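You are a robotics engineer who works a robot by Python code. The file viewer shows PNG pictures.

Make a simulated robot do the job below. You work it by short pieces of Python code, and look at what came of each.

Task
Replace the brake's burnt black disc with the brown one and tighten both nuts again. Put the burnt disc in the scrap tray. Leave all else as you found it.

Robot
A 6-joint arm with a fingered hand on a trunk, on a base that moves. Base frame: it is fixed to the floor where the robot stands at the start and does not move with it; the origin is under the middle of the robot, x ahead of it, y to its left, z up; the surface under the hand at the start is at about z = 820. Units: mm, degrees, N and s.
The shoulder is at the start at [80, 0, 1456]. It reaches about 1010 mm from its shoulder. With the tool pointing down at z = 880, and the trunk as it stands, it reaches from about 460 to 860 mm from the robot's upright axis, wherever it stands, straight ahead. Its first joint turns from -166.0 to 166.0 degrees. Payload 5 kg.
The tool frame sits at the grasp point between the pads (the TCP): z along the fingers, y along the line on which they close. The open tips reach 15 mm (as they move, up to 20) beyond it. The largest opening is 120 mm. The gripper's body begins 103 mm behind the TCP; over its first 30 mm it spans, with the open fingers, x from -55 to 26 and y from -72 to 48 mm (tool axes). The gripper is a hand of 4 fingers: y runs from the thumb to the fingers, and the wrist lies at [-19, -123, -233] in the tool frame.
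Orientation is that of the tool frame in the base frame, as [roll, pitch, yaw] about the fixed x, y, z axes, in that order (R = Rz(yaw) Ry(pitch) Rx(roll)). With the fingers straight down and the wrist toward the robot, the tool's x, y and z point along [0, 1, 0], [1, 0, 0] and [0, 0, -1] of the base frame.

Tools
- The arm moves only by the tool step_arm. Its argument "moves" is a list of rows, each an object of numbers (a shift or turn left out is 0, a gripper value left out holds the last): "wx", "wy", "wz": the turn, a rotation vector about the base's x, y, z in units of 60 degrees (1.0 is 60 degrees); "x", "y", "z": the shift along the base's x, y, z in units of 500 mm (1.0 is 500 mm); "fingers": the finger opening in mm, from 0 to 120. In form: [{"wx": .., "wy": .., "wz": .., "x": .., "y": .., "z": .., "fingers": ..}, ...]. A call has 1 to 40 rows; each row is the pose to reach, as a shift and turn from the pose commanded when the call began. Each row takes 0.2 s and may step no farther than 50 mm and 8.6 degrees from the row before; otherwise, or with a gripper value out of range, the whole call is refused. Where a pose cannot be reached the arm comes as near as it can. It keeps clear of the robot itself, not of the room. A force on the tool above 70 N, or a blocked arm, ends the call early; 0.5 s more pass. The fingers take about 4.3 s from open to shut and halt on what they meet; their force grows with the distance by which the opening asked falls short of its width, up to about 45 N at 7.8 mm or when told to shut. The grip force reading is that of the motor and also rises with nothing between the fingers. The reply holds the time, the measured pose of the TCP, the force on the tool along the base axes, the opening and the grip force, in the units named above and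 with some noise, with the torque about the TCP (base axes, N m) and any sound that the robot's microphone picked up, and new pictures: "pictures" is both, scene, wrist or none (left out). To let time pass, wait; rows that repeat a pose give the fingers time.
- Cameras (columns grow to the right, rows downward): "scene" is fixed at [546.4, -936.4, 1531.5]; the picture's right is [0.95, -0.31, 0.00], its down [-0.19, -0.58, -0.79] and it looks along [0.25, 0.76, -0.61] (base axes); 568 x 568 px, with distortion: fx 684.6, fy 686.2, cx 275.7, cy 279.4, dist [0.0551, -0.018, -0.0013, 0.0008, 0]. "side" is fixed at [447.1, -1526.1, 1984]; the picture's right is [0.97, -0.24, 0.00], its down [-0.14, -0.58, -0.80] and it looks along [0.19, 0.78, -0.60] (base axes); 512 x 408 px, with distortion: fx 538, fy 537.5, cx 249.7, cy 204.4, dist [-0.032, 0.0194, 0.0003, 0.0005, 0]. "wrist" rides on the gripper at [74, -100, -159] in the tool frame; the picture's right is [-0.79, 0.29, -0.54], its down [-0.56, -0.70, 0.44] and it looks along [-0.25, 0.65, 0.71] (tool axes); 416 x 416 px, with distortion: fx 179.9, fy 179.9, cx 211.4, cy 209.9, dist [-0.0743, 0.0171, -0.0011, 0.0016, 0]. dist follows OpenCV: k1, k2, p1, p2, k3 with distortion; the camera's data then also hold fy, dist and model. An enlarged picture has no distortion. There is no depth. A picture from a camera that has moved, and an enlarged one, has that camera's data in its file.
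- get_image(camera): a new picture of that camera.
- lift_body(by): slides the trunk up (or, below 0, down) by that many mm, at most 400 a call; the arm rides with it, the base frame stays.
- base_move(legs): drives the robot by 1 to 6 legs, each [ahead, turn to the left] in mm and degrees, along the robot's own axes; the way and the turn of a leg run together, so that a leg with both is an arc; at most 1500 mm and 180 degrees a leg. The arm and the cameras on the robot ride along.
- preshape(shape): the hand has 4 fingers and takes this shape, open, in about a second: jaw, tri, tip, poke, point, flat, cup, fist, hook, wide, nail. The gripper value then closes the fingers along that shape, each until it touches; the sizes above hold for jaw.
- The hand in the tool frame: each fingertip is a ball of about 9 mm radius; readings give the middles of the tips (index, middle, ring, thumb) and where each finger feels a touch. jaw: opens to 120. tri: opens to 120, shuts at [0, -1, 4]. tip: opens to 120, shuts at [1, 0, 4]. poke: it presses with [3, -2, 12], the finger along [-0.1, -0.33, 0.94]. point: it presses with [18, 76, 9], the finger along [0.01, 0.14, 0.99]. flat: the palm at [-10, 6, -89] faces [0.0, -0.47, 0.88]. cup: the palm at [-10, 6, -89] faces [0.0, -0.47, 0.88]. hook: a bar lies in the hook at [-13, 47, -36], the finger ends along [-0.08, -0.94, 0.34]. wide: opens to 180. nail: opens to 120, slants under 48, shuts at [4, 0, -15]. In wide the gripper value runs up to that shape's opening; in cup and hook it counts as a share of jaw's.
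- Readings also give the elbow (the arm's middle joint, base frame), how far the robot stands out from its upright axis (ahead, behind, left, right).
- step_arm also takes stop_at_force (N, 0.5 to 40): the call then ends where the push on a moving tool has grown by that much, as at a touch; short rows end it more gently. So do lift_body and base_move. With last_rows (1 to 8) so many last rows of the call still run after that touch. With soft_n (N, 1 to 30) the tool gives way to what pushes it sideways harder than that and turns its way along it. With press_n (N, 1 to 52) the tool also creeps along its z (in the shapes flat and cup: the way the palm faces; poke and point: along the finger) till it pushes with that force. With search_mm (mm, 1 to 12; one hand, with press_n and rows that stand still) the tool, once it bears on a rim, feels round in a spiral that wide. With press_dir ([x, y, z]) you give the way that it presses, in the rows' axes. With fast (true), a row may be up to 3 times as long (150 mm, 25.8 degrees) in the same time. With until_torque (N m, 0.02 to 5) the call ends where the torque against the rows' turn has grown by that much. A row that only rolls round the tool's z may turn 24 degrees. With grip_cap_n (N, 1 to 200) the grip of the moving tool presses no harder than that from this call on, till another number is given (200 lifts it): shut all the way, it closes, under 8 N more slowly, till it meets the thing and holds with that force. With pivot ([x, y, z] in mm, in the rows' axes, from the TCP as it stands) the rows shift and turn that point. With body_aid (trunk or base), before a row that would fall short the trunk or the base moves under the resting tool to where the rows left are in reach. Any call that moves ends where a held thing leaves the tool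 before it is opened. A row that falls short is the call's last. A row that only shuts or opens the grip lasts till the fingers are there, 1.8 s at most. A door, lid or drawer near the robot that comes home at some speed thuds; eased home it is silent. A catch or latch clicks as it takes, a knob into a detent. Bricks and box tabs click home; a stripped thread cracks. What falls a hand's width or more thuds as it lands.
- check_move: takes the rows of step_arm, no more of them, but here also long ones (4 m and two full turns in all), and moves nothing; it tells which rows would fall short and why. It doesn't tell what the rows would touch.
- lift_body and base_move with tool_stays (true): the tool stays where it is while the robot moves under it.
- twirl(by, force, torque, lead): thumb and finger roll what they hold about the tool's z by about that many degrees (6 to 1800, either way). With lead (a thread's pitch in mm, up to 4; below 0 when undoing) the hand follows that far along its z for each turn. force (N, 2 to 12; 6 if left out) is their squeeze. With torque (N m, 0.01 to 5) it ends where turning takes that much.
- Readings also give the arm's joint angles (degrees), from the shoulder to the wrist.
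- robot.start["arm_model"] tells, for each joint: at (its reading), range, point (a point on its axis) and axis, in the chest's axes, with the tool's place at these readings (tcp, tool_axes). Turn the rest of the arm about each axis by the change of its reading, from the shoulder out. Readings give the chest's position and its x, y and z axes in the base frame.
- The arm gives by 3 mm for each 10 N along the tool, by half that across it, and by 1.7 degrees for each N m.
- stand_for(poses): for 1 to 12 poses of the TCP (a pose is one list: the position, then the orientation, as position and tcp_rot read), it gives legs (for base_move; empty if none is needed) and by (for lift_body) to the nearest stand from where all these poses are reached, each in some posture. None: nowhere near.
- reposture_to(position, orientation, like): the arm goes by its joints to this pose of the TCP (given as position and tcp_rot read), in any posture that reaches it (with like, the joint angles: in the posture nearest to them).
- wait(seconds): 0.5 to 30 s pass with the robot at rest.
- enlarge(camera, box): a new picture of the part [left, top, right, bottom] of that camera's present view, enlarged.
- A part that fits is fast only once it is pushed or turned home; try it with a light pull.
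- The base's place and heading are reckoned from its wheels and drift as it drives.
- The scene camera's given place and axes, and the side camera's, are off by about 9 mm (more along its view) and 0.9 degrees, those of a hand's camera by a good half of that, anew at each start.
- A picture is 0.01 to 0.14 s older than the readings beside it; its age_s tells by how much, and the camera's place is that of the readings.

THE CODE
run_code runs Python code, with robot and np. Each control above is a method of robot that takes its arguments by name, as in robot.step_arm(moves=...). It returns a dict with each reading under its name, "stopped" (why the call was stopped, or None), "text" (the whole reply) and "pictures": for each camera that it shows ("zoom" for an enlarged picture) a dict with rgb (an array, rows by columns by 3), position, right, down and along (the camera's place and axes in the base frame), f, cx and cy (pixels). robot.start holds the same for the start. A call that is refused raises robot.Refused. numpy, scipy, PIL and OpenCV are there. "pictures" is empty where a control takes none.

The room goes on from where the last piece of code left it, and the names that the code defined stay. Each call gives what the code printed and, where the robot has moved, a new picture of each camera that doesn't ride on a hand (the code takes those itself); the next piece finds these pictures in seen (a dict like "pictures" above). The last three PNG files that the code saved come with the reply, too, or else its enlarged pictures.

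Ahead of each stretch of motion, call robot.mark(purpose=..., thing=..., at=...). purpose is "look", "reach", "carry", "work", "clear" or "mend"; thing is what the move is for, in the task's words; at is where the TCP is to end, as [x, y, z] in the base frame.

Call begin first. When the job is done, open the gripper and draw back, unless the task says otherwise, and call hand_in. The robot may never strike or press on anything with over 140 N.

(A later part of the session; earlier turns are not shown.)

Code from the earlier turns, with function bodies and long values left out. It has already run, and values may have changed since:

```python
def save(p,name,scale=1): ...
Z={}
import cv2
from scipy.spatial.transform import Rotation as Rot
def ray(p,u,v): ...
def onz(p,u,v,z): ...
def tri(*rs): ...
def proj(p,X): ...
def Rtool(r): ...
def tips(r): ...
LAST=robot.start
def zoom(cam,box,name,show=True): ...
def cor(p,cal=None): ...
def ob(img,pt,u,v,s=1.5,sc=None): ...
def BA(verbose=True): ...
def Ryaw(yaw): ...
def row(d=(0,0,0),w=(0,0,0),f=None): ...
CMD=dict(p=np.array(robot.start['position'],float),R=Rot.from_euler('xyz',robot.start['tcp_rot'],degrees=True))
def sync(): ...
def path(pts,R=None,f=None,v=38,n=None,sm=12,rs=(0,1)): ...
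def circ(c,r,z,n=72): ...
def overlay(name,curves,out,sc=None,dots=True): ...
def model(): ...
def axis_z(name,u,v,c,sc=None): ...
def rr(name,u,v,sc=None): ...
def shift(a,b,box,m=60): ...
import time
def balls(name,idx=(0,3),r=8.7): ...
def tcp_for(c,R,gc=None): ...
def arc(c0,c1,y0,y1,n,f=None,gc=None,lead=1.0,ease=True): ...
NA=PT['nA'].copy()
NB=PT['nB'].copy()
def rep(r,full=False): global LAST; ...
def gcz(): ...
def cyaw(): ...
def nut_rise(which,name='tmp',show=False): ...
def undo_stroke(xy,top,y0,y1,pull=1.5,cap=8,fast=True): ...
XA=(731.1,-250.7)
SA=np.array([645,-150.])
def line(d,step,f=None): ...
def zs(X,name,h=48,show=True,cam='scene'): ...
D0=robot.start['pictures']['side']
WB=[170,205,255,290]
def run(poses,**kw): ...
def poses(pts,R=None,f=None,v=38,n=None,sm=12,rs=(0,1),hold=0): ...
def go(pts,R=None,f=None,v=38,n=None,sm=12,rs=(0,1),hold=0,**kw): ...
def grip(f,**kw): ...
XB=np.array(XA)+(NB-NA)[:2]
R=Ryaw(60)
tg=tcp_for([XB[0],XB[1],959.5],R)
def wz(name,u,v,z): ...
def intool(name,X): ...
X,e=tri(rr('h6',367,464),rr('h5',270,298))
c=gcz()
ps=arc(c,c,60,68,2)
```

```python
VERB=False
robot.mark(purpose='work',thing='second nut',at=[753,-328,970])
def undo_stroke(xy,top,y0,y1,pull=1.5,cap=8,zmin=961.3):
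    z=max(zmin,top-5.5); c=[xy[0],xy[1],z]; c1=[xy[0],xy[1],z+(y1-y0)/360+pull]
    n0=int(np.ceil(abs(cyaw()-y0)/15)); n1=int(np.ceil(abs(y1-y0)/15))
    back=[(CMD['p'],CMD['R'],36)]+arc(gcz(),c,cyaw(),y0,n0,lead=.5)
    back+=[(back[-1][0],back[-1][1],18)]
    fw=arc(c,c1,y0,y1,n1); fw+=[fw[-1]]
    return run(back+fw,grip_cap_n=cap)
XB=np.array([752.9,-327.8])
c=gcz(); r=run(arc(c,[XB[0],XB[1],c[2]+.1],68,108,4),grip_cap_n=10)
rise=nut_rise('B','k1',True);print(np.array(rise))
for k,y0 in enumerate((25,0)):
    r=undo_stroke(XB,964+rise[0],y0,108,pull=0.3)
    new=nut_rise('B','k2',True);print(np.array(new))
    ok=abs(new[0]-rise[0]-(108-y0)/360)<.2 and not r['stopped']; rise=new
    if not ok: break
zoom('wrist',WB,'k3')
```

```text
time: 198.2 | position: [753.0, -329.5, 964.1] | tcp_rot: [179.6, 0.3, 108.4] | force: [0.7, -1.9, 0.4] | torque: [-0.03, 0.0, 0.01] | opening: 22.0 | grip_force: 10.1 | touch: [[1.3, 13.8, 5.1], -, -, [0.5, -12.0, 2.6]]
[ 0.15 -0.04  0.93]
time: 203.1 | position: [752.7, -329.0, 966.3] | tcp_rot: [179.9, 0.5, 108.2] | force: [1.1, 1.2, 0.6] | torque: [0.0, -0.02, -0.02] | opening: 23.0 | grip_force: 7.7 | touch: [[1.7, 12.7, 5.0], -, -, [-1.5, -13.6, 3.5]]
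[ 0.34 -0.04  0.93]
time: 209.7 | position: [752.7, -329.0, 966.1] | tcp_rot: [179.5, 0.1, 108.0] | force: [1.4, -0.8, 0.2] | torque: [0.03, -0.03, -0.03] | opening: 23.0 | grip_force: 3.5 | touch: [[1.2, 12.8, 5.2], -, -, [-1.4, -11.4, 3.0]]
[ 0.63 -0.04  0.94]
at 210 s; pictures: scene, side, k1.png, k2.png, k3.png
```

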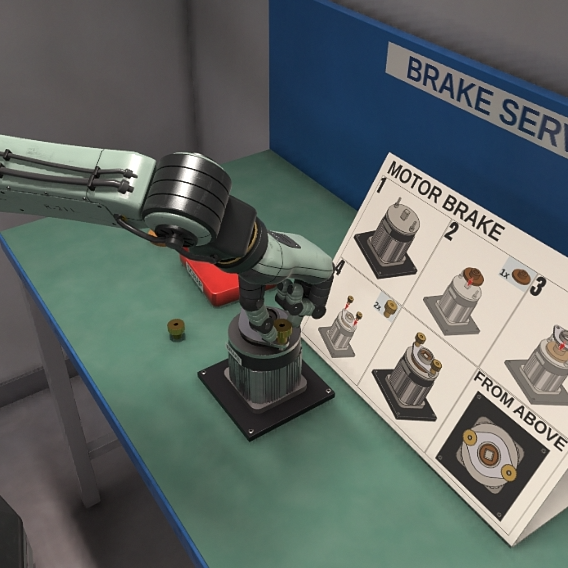

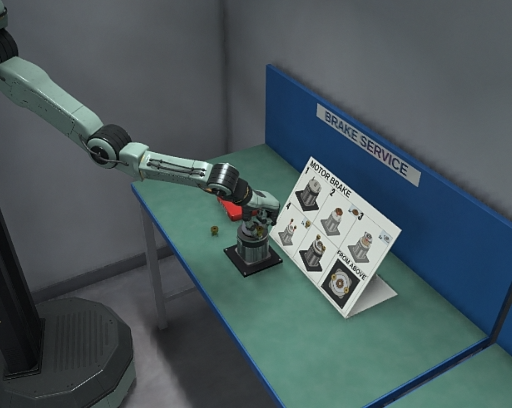

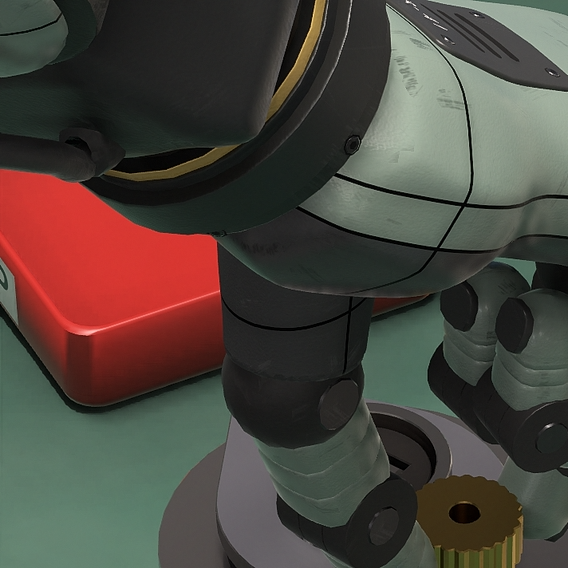

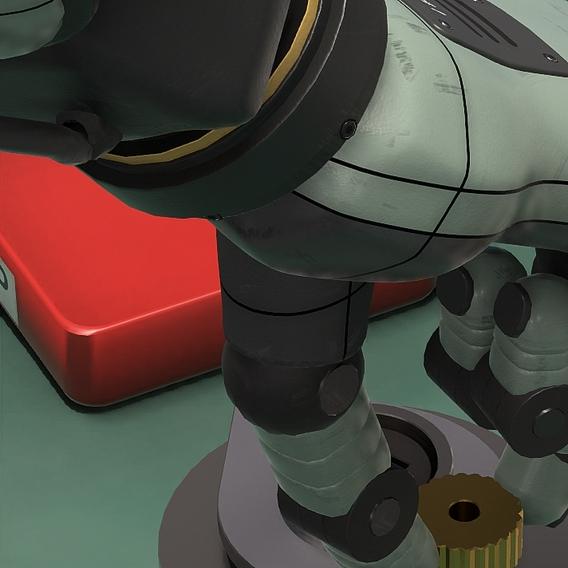

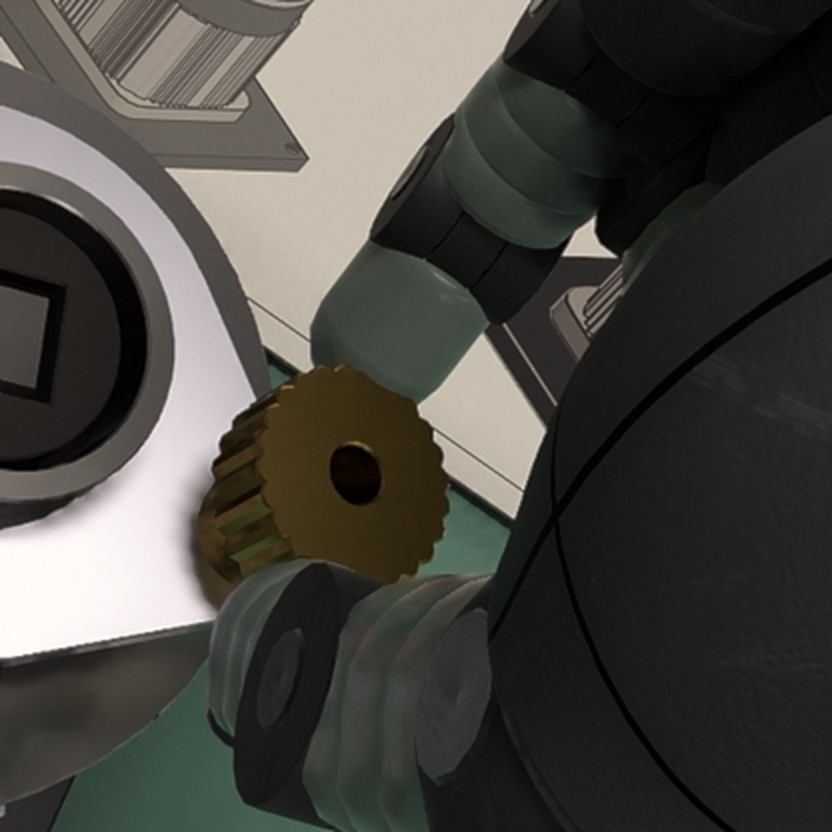

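```python
for k in range(14):
    pull=0.4 if rise[0]<2.2 else 1.8
    r=undo_stroke(XB,964+rise[0],-3,108,pull=pull)
    new=nut_rise('B','k2',False);print(np.array(new))
    ok=abs(new[0]-rise[0]-.31)<.2 and abs(new[1])<.25 and not r['stopped']; rise=new
    if not ok: break
zoom('scene',[230,265,330,365],'k4');zoom('wrist',WB,'k5')
```

```text
time: 215.9 | position: [758.4, -321.2, 967.1] | tcp_rot: [-179.8, -0.5, 56.1] | force: [2.5, 6.5, -0.9] | torque: [0.11, 0.01, -0.14] | opening: 17.7 | grip_force: 8.4 | touch: [[-1.8, 9.5, 4.1], -, -, [-0.6, -22.6, 14.7]] | stopped in row 15: the held thing left the tool; the commanded pose is now the measured one
STOPPED: stopped in row 15: the held thing left the tool; the commanded pose is now the measured one
[ 0.93 -0.08  0.87]
at 216 s; pictures: scene, side, k4.png, k5.png
```

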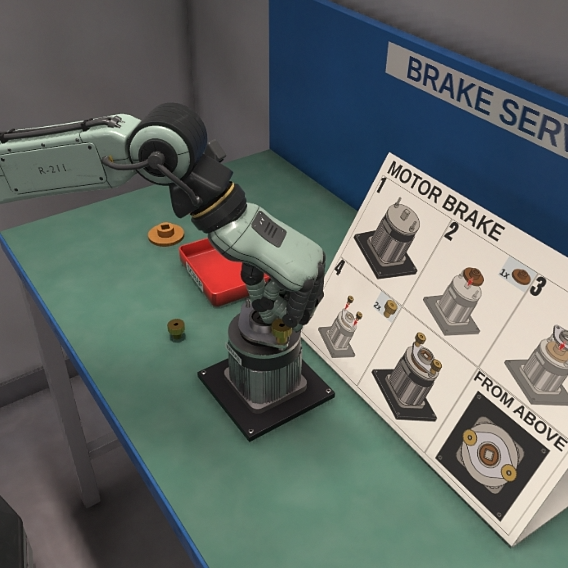

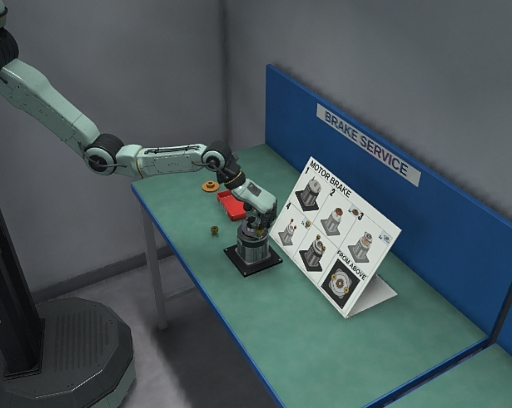

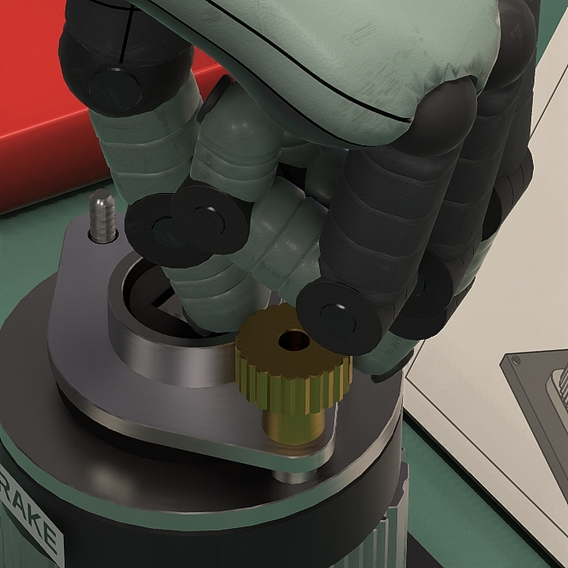

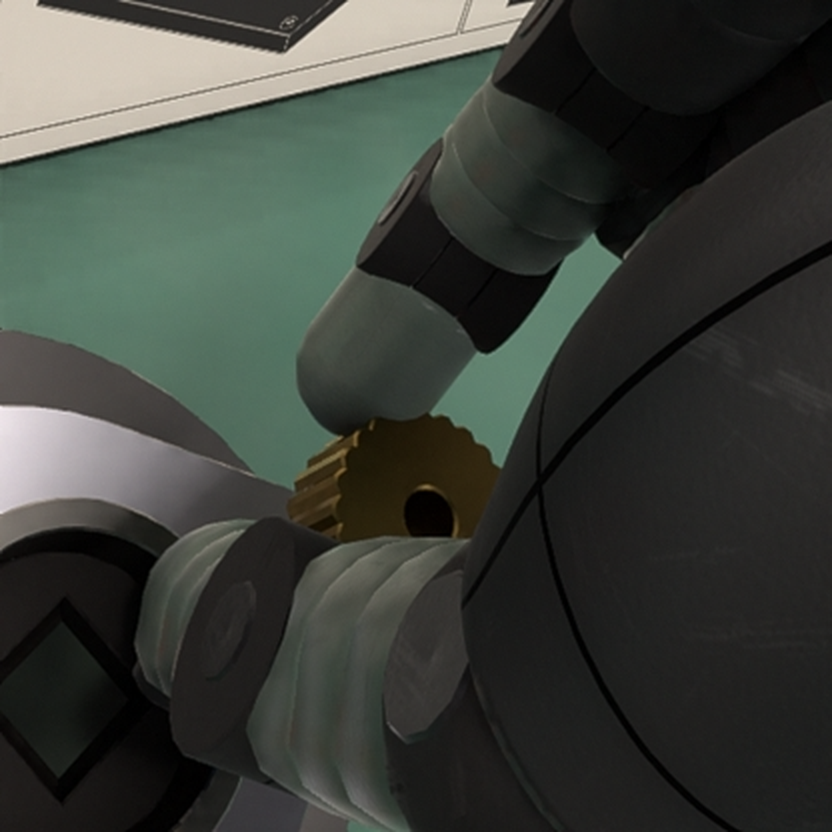

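```python
VERB=True
R=Ryaw(58); tg=tcp_for([XB[0],XB[1],959.8],R)
robot.mark(purpose='mend',thing='second nut',at=list(map(float,tg)))
p=CMD['p'].copy()
ps=[(p,CMD['R'],40)]+poses([p+[0,0,9],tg+[0,0,18]],R=R,n=4,sm=2)
r=run(ps)
r=rep(robot.lift_body(by=-180,tool_stays=True),True)
zoom('scene',[230,265,330,365],'k6');zoom('wrist',WB,'k7')
print(robot.check_move(moves=[row((0,0,-18),(0,0,y-58)) for y in range(60,160,10)])['text'])
```

```text
time: 218.8 | position: [750.7, -331.7, 980.6] | tcp_rot: [179.8, 0.4, 58.2] | force: [-1.2, -0.1, -0.2] | torque: [0.02, 0.01, 0.01] | opening: 39.0 | grip_force: 0.0 | fingertips: [[0.3, 28.6, 5.1], [-12.7, -3.9, -56.6], [-33.1, -9.2, -65.7], [0.0, -29.7, 3.6]] | joint angles: [26.9, 38.8, 0.0, 66.3, -3.7, -68.0, 5.1]
time: 222.0 | position: [750.7, -332.6, 982.5] | tcp_rot: [179.8, 0.4, 58.2] | force: [0.1, -0.4, -0.2] | torque: [-0.02, -0.01, 0.04] | opening: 39.0 | grip_force: 0.2 | shape: tip | fingertips: [[0.3, 28.6, 5.1], [-12.7, -3.9, -56.6], [-33.1, -9.2, -65.7], [0.0, -29.7, 3.6]] | joint angles: [26.9, 48.7, 0.0, 79.1, -3.4, -90.6, 3.7] | elbow: [376.1, -146.9, 1037.5] | trunk travel left (down, up): [-555.0, 285.0] | robot x, y, heading: [-2.7, -1.0, -0.1] | stands out: [807.0, 296.0, 338.0, 401.0] | chest position: [-0.6, -0.0, 1276.6] | chest axes: [[1.0, 0.0015, -0.0001], [-0.0015, 1.0, 0.0001], [0.0001, -0.0001, 1.0]]
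would fall short: row 10 (row 10: the arm is stretched; short by 2.0 mm and 9.0 degrees; no clear posture reaches the last pose from here; it does with the base 100.0 mm ahead and 0.0 to the left; it does with the tool turned by [-15.0, -26.0, 0.0] degrees about the base axes; with body_aid the robot looks for a place from which the rows are in reach)
fingertips at the last pose, as now bent (base frame): [[765.0, -307.0, 958.0], [759.0, -341.0, 1019.0], [775.0, -355.0, 1030.0], [736.0, -357.0, 960.0]]
at 222 s; pictures: scene, side, k6.png, k7.png
```

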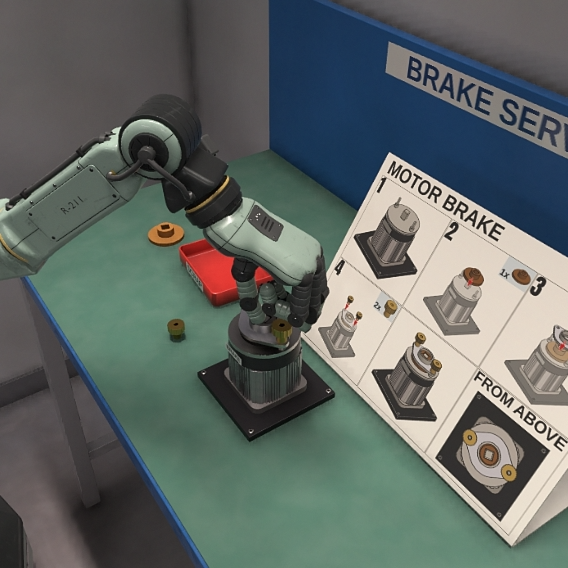

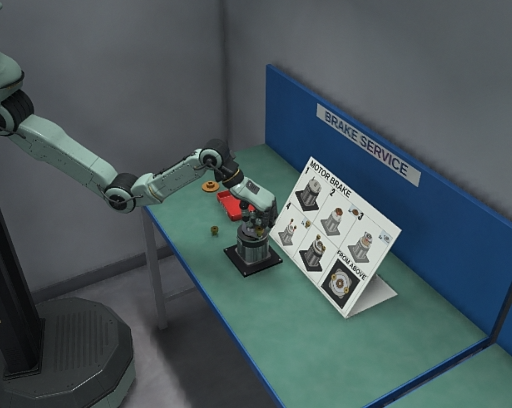

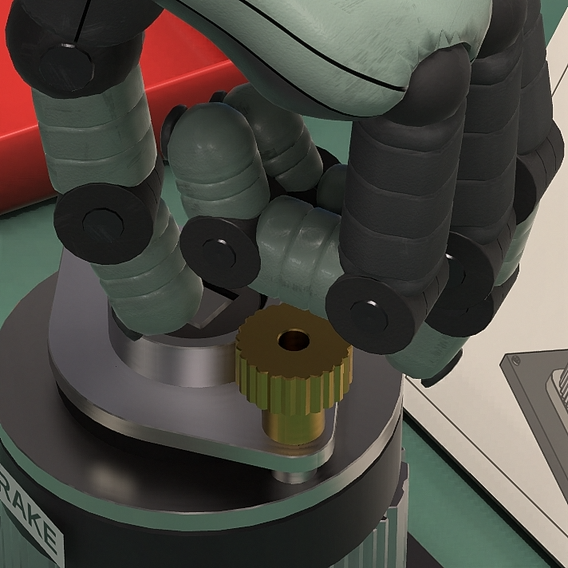

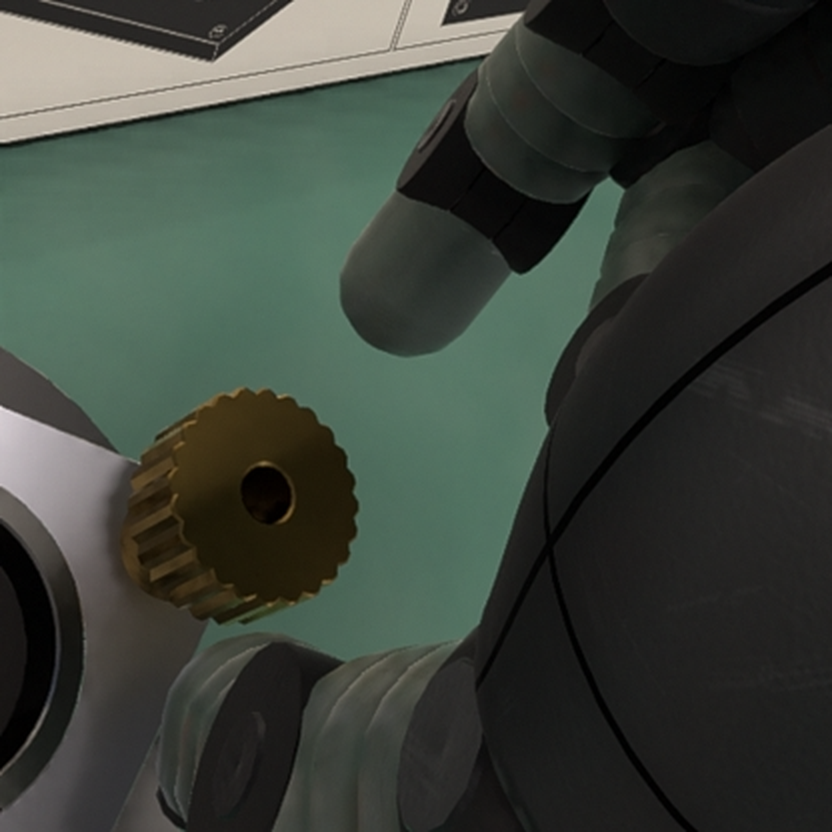

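```python
import re,ast
def cm_tips(d,w):
    t=robot.check_move(moves=[row(d,w)])['text']
    return np.array(ast.literal_eval(re.search(r'base frame\): (\[\[.*\]\])',t).group(1)))
def cmd_pos(n=4):
    E=[(np.arange(n)[i]+.5)/n-.5 for i in range(n)]
    a=np.mean([cm_tips((e,e,e),(0,0,0)) for e in E],0);b=np.mean([cm_tips((e,e,e),(0,0,-180)) for e in E],0)
    F=np.array(LAST['fingertips'])
    xy=((a+b)/2).mean(0)[:2]
    return np.r_[xy,(a-CMD['R'].apply(F)).mean(0)[2]],a-CMD['R'].apply(F)
t0=time.time();print(cmd_pos(),time.time()-t0,CMD['p'])
print(wz('k7',268,492,964.9),tri(rr('k7',268,492),rr('k6',293,340)),nut_rise('B'))
```

```text
(array([ 751.22, -331.34,  981.41]), array([[ 750.59, -331.35,  981.35],
       [ 751.54, -330.3 ,  980.65],
       [ 751.59, -331.05,  981.8 ],
       [ 750.94, -331.24,  981.85]])) 3.060661792755127 [ 753.06 -328.49  981.6 ]
[ 754.22 -329.06  964.9 ] (array([ 753.82, -328.7 ,  965.37]), [0.27934370570419503, 0.2793437057040112]) (np.float64(0.9285559088135642), np.float64(-0.007646266348600648), 0.9454957246780396)
at 222 s; pictures: scene, side, 133_zoom.png
```

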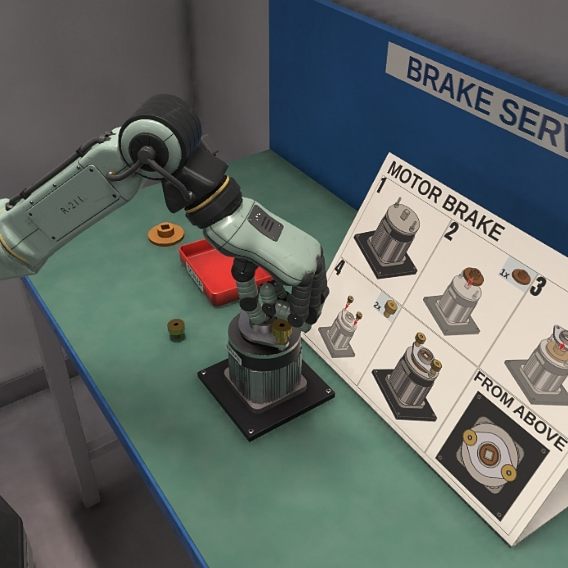

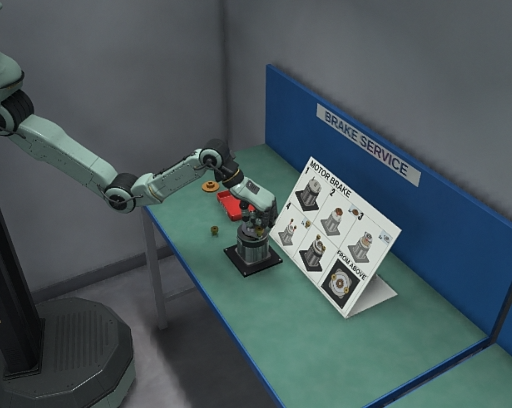

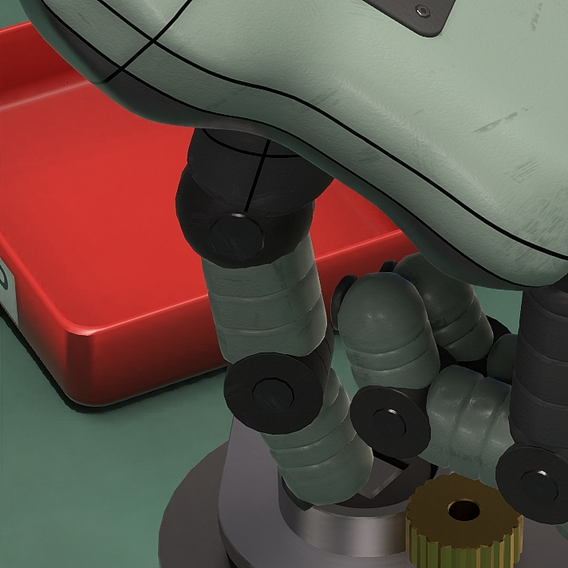

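```python
VERB=False
CMD['p']=np.array([751.2,-331.3,981.4]); CMD['R']=Rot.from_euler('xyz',[179.85,0.3,58.1],degrees=True)
XB=np.array([753.2,-329.2]); TOPB=964.6
robot.mark(purpose='work',thing='second nut',at=[753,-329,970])
rise=nut_rise('B')
def cB(): return np.array([XB[0],XB[1],TOPB+rise[0]-5.2])
R=Ryaw(58); tg=tcp_for(cB(),R)
r=run(poses([tg+[0,0,10],tg],R=R,n=4,sm=2,f=36)+[(tg,R,18)],grip_cap_n=8)
zoom('wrist',WB,'l0')
c=gcz(); fw=arc(c,c+[0,0,.2],58,132,6); VERB=True; r=run(fw); VERB=False
zoom('scene',[230,265,330,365],'l1');zoom('wrist',WB,'l2')
```

```text
time: 224.5 | position: [753.1, -330.1, 964.7] | tcp_rot: [179.9, -0.1, 58.2] | force: [-1.4, -0.6, -0.5] | torque: [-0.04, 0.0, 0.0] | opening: 20.6 | grip_force: 7.8 | touch: [[0.7, 11.1, 5.5], -, -, [0.5, -13.8, 3.1]]
time: 226.2 | position: [754.9, -328.9, 963.6] | tcp_rot: [-179.9, 0.2, 132.0] | force: [2.1, -0.4, 0.7] | torque: [0.0, -0.05, -0.03] | opening: 20.0 | grip_force: 7.1 | fingertips: [[0.7, 17.9, 5.2], [-11.2, -1.5, -69.2], [-34.1, -4.7, -77.7], [-0.2, -20.9, 2.7]] | touch: [[1.8, 11.9, 4.7], -, -, [-0.4, -12.8, 2.7]] | joint angles: [35.6, 67.9, 0.0, 34.9, 36.0, -92.8, -72.6]
at 226 s; pictures: scene, side, l0.png, l1.png, l2.png
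```

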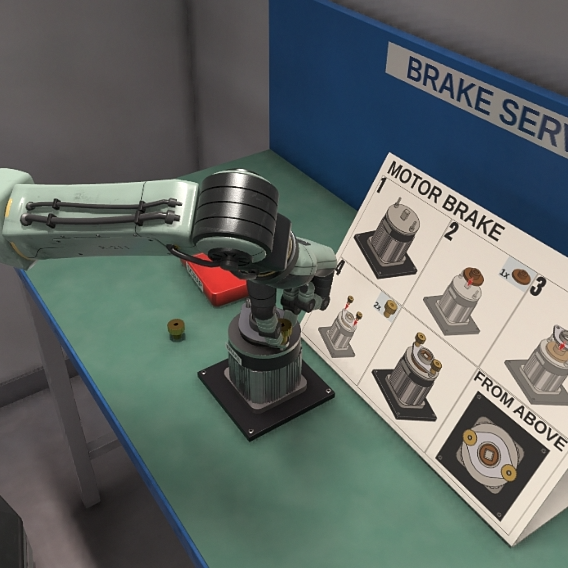

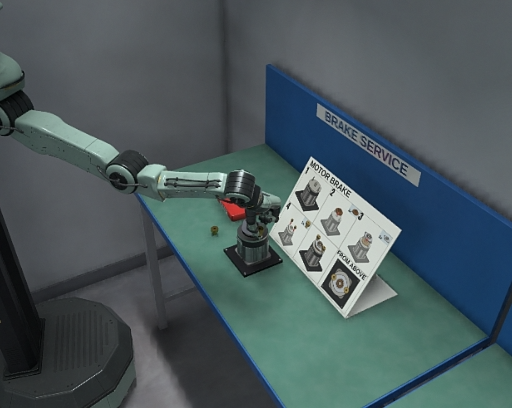

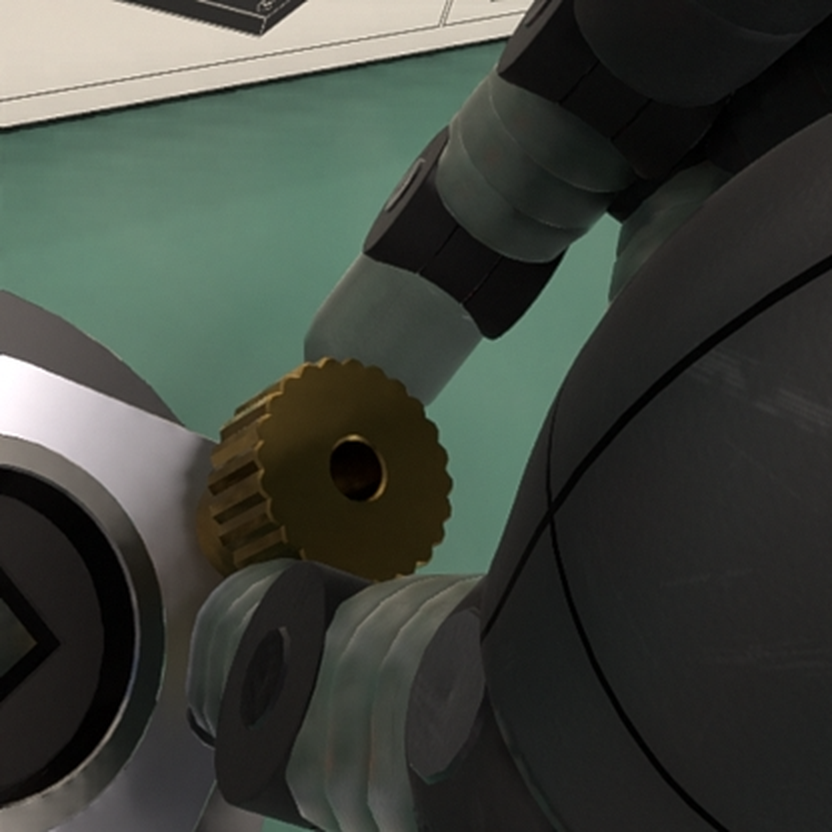

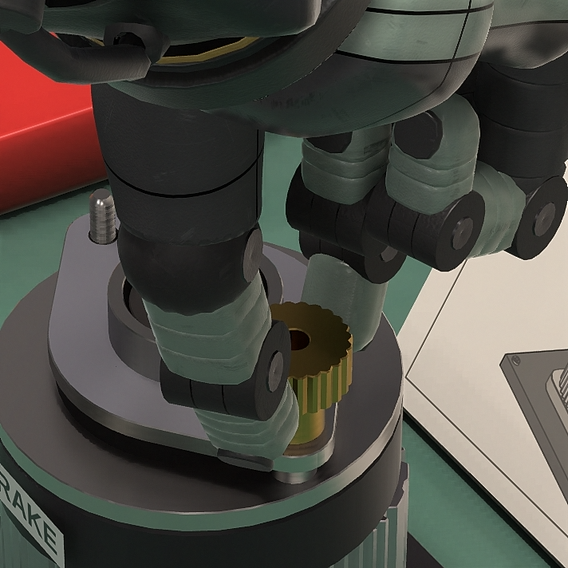

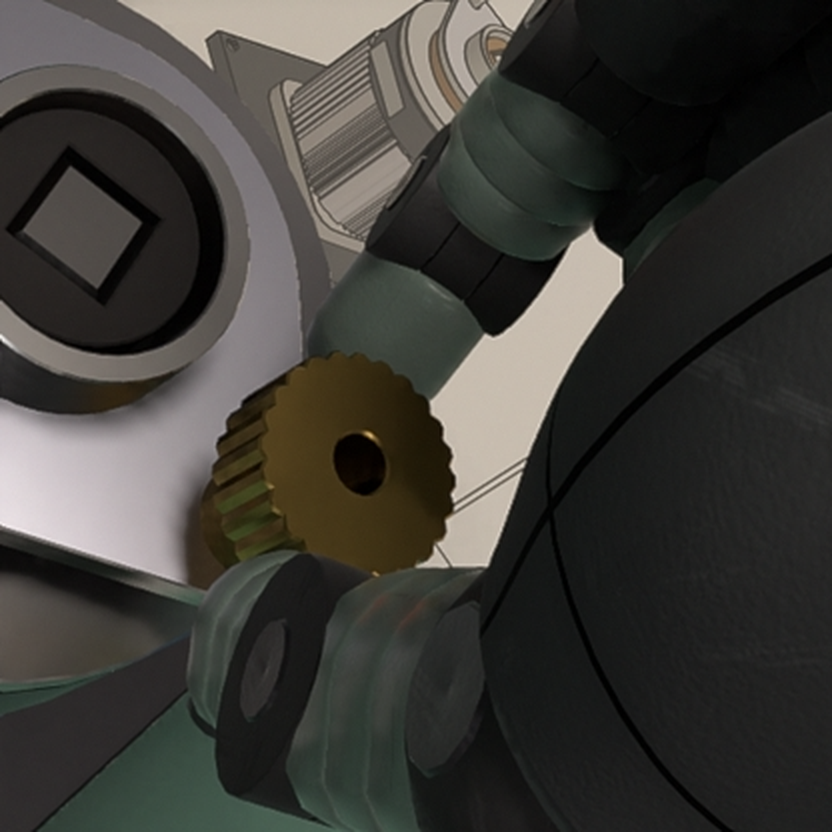

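```python
def riseB132(name='tmp',show=False):
    zoom('scene',[230,265,330,365],name,show)
    A=np.array(Z['l1']['rgb']).astype(np.uint8);B=np.array(Z[name]['rgb']).astype(np.uint8);l,t,r_,b_=(295,324,316,356);k=6
    tp=cv2.resize(A[t:b_,l:r_],None,fx=k,fy=k,interpolation=cv2.INTER_CUBIC);se=cv2.resize(B[t-40:b_+8,l-8:r_+8],None,fx=k,fy=k,interpolation=cv2.INTER_CUBIC)
    M=cv2.matchTemplate(se,tp,cv2.TM_CCOEFF_NORMED);_,mx,_,loc=cv2.minMaxLoc(M);d=np.array(loc)/k-[8,40]
    return 1.13-d[1]*.293,d[0]*.22,mx
rise=riseB132();print(np.array(rise))
def strokeB(pull):
    c=cB()
    back=[(CMD['p'],CMD['R'],34)]+arc(gcz(),c,cyaw(),58,6,lead=.6); back+=[(back[-1][0],back[-1][1],18)]
    fw=arc(c,c+[0,0,.2+pull],58,132,6)
    return run(back+fw,grip_cap_n=8)
for k in range(16):
    pull=0.5 if rise[0]<3.3 else 2.8
    r=strokeB(pull)
    new=riseB132();print(np.array(new))
    ok=abs(new[0]-rise[0]-.205)<.17 and abs(new[1])<.25 and not r['stopped'] and (pull<1 or r['force'][2]<-.6); rise=new
    if not ok: break
zoom('scene',[230,265,330,365],'l3');zoom('wrist',WB,'l4')
```

```text
[1.13 0.   1.  ]
time: 232.2 | position: [754.4, -330.3, 963.8] | tcp_rot: [-180.0, 0.2, 131.8] | force: [2.5, 0.8, 0.6] | torque: [0.01, -0.02, -0.02] | opening: 21.7 | grip_force: 4.1 | touch: [[1.5, 12.6, 5.5], -, -, [2.4, -12.8, 2.9]]
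[1.33 0.   0.98]
time: 237.6 | position: [753.9, -330.0, 965.6] | tcp_rot: [-179.9, 0.0, 132.3] | force: [2.4, -1.4, 0.4] | torque: [0.0, -0.05, -0.05] | opening: 21.1 | grip_force: 8.4 | touch: [[1.6, 13.6, 4.8], -, -, [0.5, -12.2, 2.6]]
[1.52 0.   0.97]
time: 242.8 | position: [753.8, -328.6, 966.3] | tcp_rot: [179.7, 0.1, 131.9] | force: [2.8, -1.1, 0.0] | torque: [0.01, -0.01, 0.03] | opening: 19.7 | grip_force: 8.0 | touch: [[1.6, 12.1, 4.6], -, -, [1.0, -13.7, 2.6]]
[1.72 0.   0.98]
time: 247.9 | position: [753.3, -329.0, 965.8] | tcp_rot: [180.0, 0.2, 131.9] | force: [2.7, -1.0, 0.2] | torque: [-0.02, -0.02, -0.02] | opening: 21.0 | grip_force: 8.0 | touch: [[0.8, 12.6, 4.8], -, -, [1.6, -12.6, 3.4]]
[1.96 0.   0.98]
time: 253.4 | position: [755.1, -328.9, 965.4] | tcp_rot: [179.8, 0.0, 132.0] | force: [2.2, 1.7, 1.1] | torque: [0.0, -0.01, -0.05] | opening: 19.9 | grip_force: 7.7 | touch: [[1.6, 12.0, 5.0], -, -, [1.4, -12.6, 3.6]]
[2.11 0.   0.98]
time: 258.7 | position: [755.0, -328.9, 965.7] | tcp_rot: [180.0, 0.3, 132.3] | force: [2.1, 0.2, -0.5] | torque: [0.06, -0.06, -0.02] | opening: 22.2 | grip_force: 7.8 | touch: [[0.7, 11.8, 5.2], -, -, [0.9, -13.3, 3.2]]
[ 2.35 -0.04  0.99]
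time: 263.8 | position: [754.3, -329.7, 966.2] | tcp_rot: [-179.8, 0.0, 132.3] | force: [2.3, -1.2, 1.3] | torque: [-0.03, -0.01, -0.01] | opening: 19.4 | grip_force: 7.9 | touch: [[2.2, 13.2, 5.6], -, -, [0.4, -12.1, 3.9]]
[2.55 0.   0.99]
time: 268.9 | position: [754.0, -329.5, 966.4] | tcp_rot: [-180.0, 0.1, 132.1] | force: [2.4, -0.4, 0.1] | torque: [0.0, -0.05, -0.04] | opening: 22.8 | grip_force: 8.4 | touch: [[1.2, 12.6, 5.4], -, -, [-0.4, -12.0, 2.7]]
[2.74 0.   0.98]
time: 273.9 | position: [754.4, -329.8, 966.7] | tcp_rot: [179.9, 0.0, 132.1] | force: [1.6, -0.3, -0.7] | torque: [-0.03, -0.03, -0.07] | opening: 22.9 | grip_force: 8.5 | touch: [[2.5, 12.9, 5.5], -, -, [1.0, -12.1, 3.3]]
[2.94 0.   0.98]
time: 279.3 | position: [754.6, -327.9, 966.9] | tcp_rot: [-179.9, 0.3, 132.0] | force: [2.5, 0.2, 0.4] | torque: [0.02, 0.01, -0.04] | opening: 21.3 | grip_force: 7.9 | touch: [[0.7, 12.1, 5.0], -, -, [-0.5, -12.8, 2.8]]
[3.13 0.   0.98]
time: 284.5 | position: [753.2, -327.3, 966.8] | tcp_rot: [179.9, 0.1, 132.1] | force: [2.0, -0.5, -0.1] | torque: [0.0, -0.01, -0.03] | opening: 21.0 | grip_force: 8.2 | touch: [[0.9, 13.3, 4.8], -, -, [1.5, -11.9, 2.9]]
[3.33 0.   0.98]
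time: 289.5 | position: [754.1, -328.7, 967.3] | tcp_rot: [179.9, 0.3, 132.4] | force: [3.8, -0.5, -2.4] | torque: [-0.02, -0.03, 0.0] | opening: 20.3 | grip_force: 8.2 | touch: [[2.3, 12.2, 4.8], -, -, [-0.7, -12.9, 2.6]]
[3.57 0.   0.97]
time: 295.7 | position: [754.5, -328.5, 968.4] | tcp_rot: [-179.9, -0.2, 132.2] | force: [3.0, 1.2, -1.6] | torque: [-0.04, 0.02, -0.03] | opening: 22.4 | grip_force: 8.1 | touch: [[1.1, 12.5, 5.5], -, -, [-0.4, -11.6, 1.9]]
[3.77 0.   0.97]
time: 301.1 | position: [753.0, -329.7, 968.1] | tcp_rot: [-179.8, 0.1, 132.0] | force: [-1.0, 0.3, -3.1] | torque: [0.0, 0.01, -0.02] | opening: 22.4 | grip_force: 7.8 | touch: [[0.9, 13.3, 3.8], -, -, [1.4, -11.7, 3.2]]
[3.91 0.04 0.97]
time: 307.1 | position: [753.4, -329.1, 970.3] | tcp_rot: [-179.8, 0.1, 131.9] | force: [-0.4, 0.4, -0.8] | torque: [-0.01, 0.02, -0.05] | opening: 23.0 | grip_force: 3.2 | touch: [[0.1, 11.8, 4.5], -, -, [0.6, -11.8, 3.2]]
[7.23 0.77 0.97]
at 307 s; pictures: scene, side, l3.png, l4.png
```

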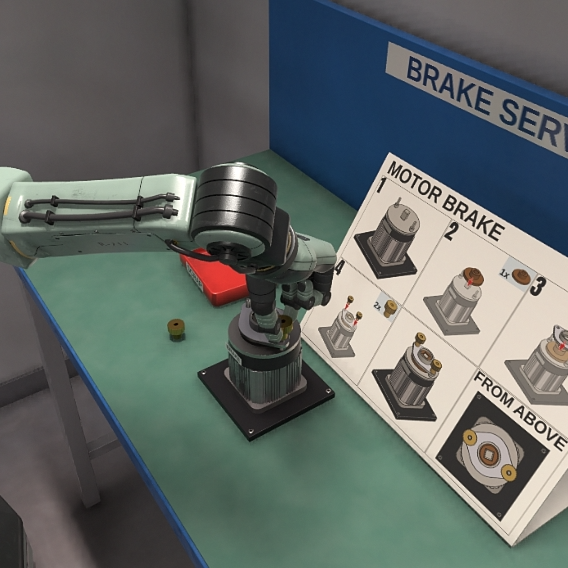

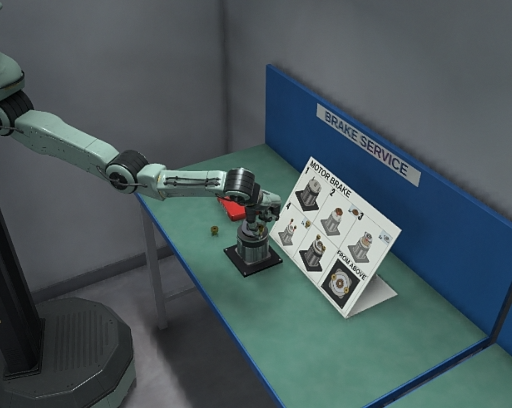

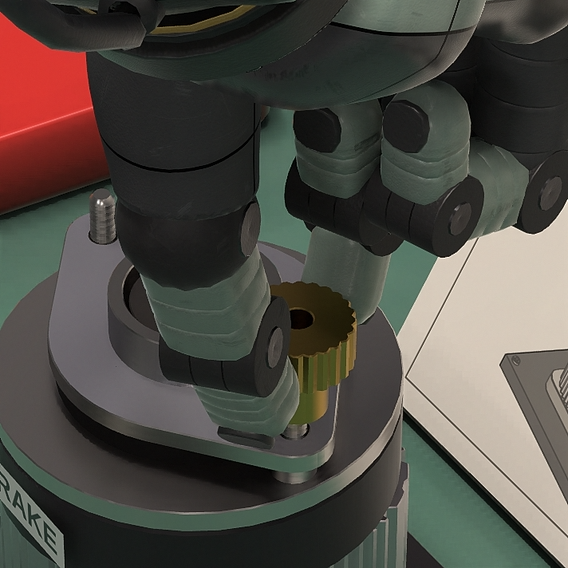

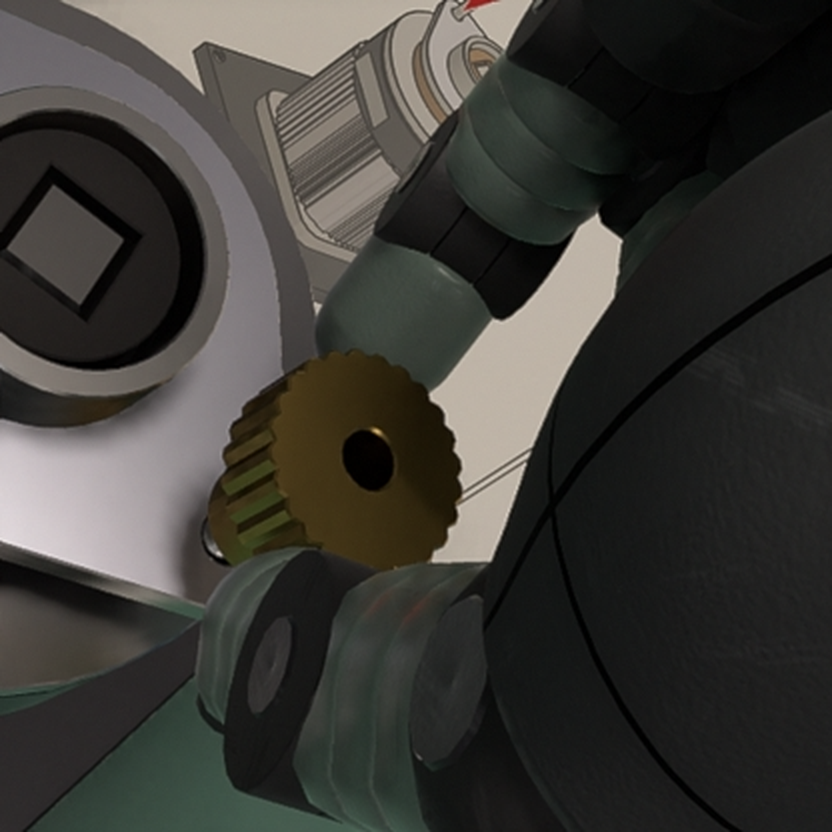

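```python
VERB=True
SB=np.array([612,-272.])
robot.mark(purpose='carry',thing='second nut',at=[612,-272,844])
r=go([CMD['p']+[0,0,14]],n=3,f=14,stop_at_force=5,grip_cap_n=8)
zoom('scene',[230,265,330,365],'m1'); zoom('wrist',WB,'m2',False); zoom('wrist',[125,175,225,275],'m2b',False)
if not r['stopped']:
    p=CMD['p']
    r=go([p+[0,0,10],[680,-300,992],[SB[0],SB[1],965],[SB[0],SB[1],851]],R=Ryaw(80),rs=(0.05,.8),v=32)
    zs([SB[0],SB[1],840],'m3',show=False)
    if not r['stopped']:
        r=run(line([0,0,-12],1.5),stop_at_force=2)
zs([SB[0],SB[1],840],'m5'); zoom('wrist',WB,'m6')
```

```text
time: 308.2 | position: [753.5, -329.6, 985.9] | tcp_rot: [-179.8, 0.1, 131.9] | force: [0.2, -0.2, -0.5] | torque: [0.01, 0.0, -0.02] | opening: 23.0 | grip_force: 3.5 | fingertips: [[0.6, 20.3, 5.4], [-11.1, -4.5, -64.5], [-32.9, -6.3, -74.4], [0.1, -20.3, 3.2]] | touch: [[-1.1, 13.2, 5.3], -, -, [1.3, -11.4, 3.2]] | joint angles: [35.6, 68.8, 0.0, 36.6, 35.9, -94.9, -70.9]
time: 311.5 | position: [610.4, -272.4, 850.5] | tcp_rot: [-179.8, 0.0, 80.0] | force: [0.4, 0.5, 0.3] | torque: [0.0, 0.0, 0.01] | opening: 22.6 | grip_force: 3.7 | fingertips: [[0.6, 20.3, 5.4], [-11.0, -3.2, -64.9], [-33.0, -5.5, -74.0], [-0.4, -19.9, 4.3]] | touch: [[0.5, 12.4, 5.3], -, -, [0.6, -12.6, 4.3]] | joint angles: [33.6, 22.5, 0.0, 103.6, 14.0, -91.6, -18.9]
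time: 313.6 | position: [611.1, -272.5, 843.3] | tcp_rot: [-179.8, 0.0, 80.0] | force: [0.8, 0.2, 0.3] | torque: [0.02, -0.02, 0.0] | opening: 23.0 | grip_force: 3.1 | fingertips: [[0.6, 20.3, 5.4], [-11.0, -3.2, -64.9], [-33.0, -5.5, -74.0], [-0.4, -19.9, 4.3]] | touch: [[0.6, 12.8, 5.1], -, -, [1.5, -11.4, 3.1]] | joint angles: [33.7, 21.9, 0.0, 103.0, 14.0, -90.4, -19.2] | stopped in row 8: the force on the tool changed by as much as was asked; the commanded pose now lies on the row's line, as far along as the tool got
STOPPED: stopped in row 8: the force on the tool changed by as much as was asked; the commanded pose now lies on the row's line, as far along as the tool got
at 314 s; pictures: scene, side, m1.png, m5.png, m6.png
```

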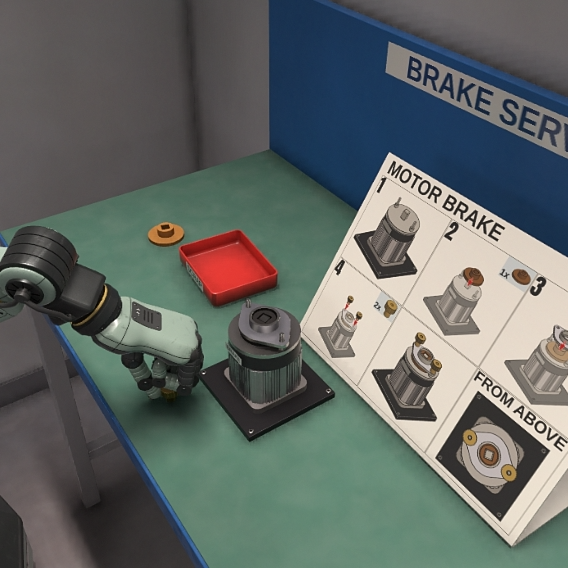

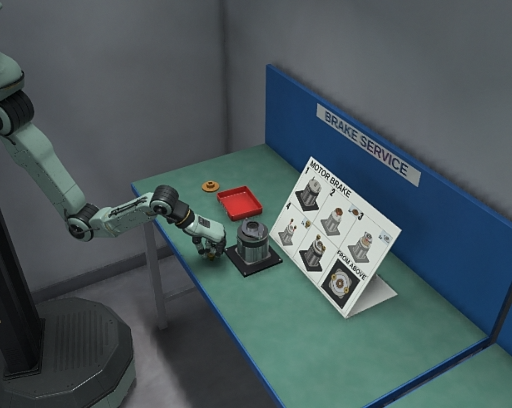

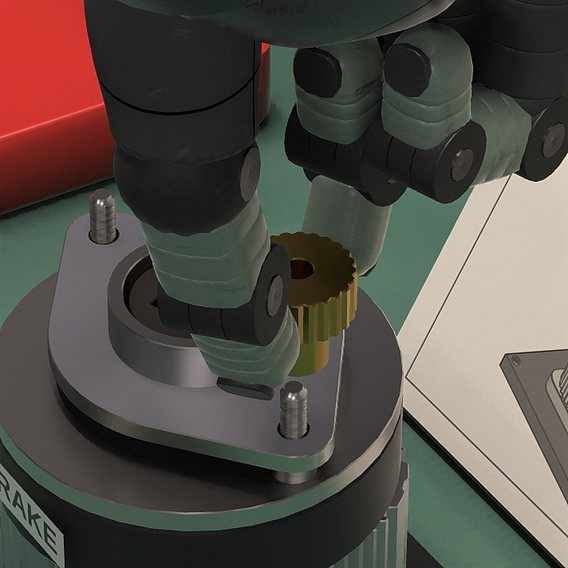

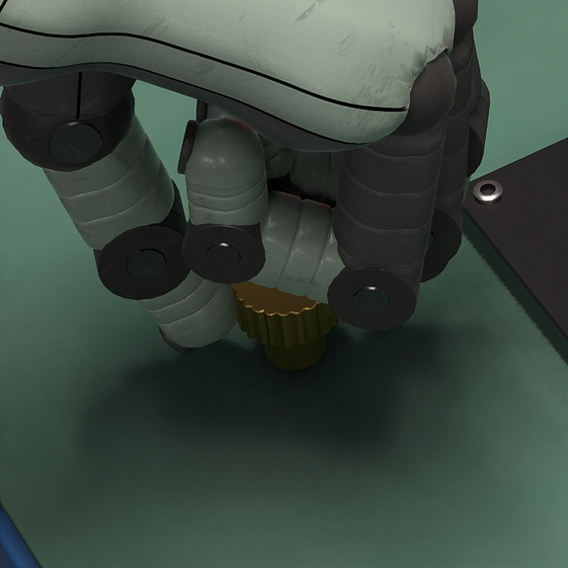

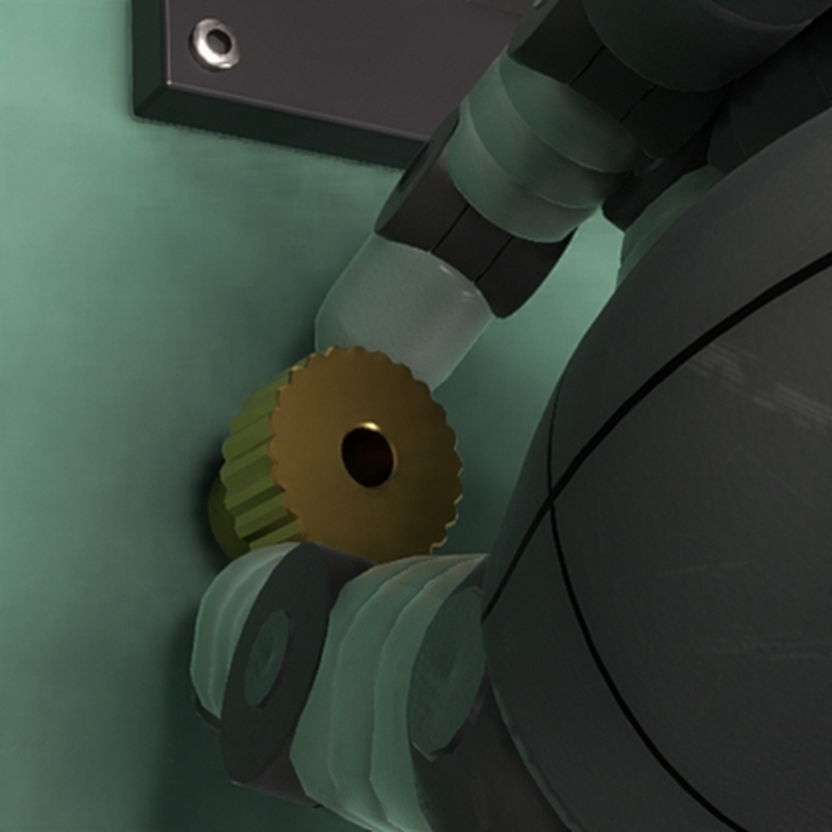

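```python
PUT_B=CMD['p'].copy(); print(PUT_B)
BB=[215,270,315,370]; DB=[218,200,288,256]
zoom('scene',BB,'n0'); zoom('side',DB,'n0s',False)
robot.mark(purpose='clear',thing='second nut',at=list(map(float,PUT_B)))
grip(38)
CC=XB-(NB-NA)[:2]/2; print(CC)
YP=105.8; R=Ryaw(YP); tg=tcp_for([CC[0],CC[1],951],R)
robot.mark(purpose='reach',thing='brake plate',at=list(map(float,tg)))
r=go([[SB[0],SB[1],975],[670,-280,1000],[tg[0],tg[1],1000],tg+[0,0,14]],R=R,f=52,rs=(.15,.9))
zoom('scene',BB,'n1'); zoom('wrist',[150,200,250,300],'n2')
```

```text
[ 612.   -272.    843.31]
time: 315.0 | position: [611.2, -272.5, 843.0] | tcp_rot: [-179.8, 0.0, 80.0] | force: [0.4, 0.2, 0.1] | mean force: [0.12, 0.09, 0.18] | torque: [0.01, 0.0, -0.03] | opening: 38.2 | grip_force: 0.1 | fingertips: [[-0.1, 28.6, 4.6], [-11.8, -5.2, -56.8], [-32.2, -9.1, -66.0], [-0.2, -28.5, 3.7]] | joint angles: [33.7, 21.9, 0.0, 102.9, 14.0, -90.4, -19.3]
[ 742.21 -290.69]
time: 318.0 | position: [743.4, -290.3, 966.8] | tcp_rot: [-179.8, 0.0, 105.7] | force: [0.6, 1.1, 0.9] | torque: [-0.01, -0.03, -0.01] | opening: 49.6 | grip_force: 0.0 | fingertips: [[0.8, 34.5, 4.9], [-11.1, -4.9, -55.7], [-32.2, -9.1, -66.0], [-0.4, -35.6, 3.5]] | joint angles: [32.0, 50.9, 0.0, 71.6, 26.4, -95.1, -38.7]
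at 318 s; pictures: scene, side, n0.png, n1.png, n2.png
```

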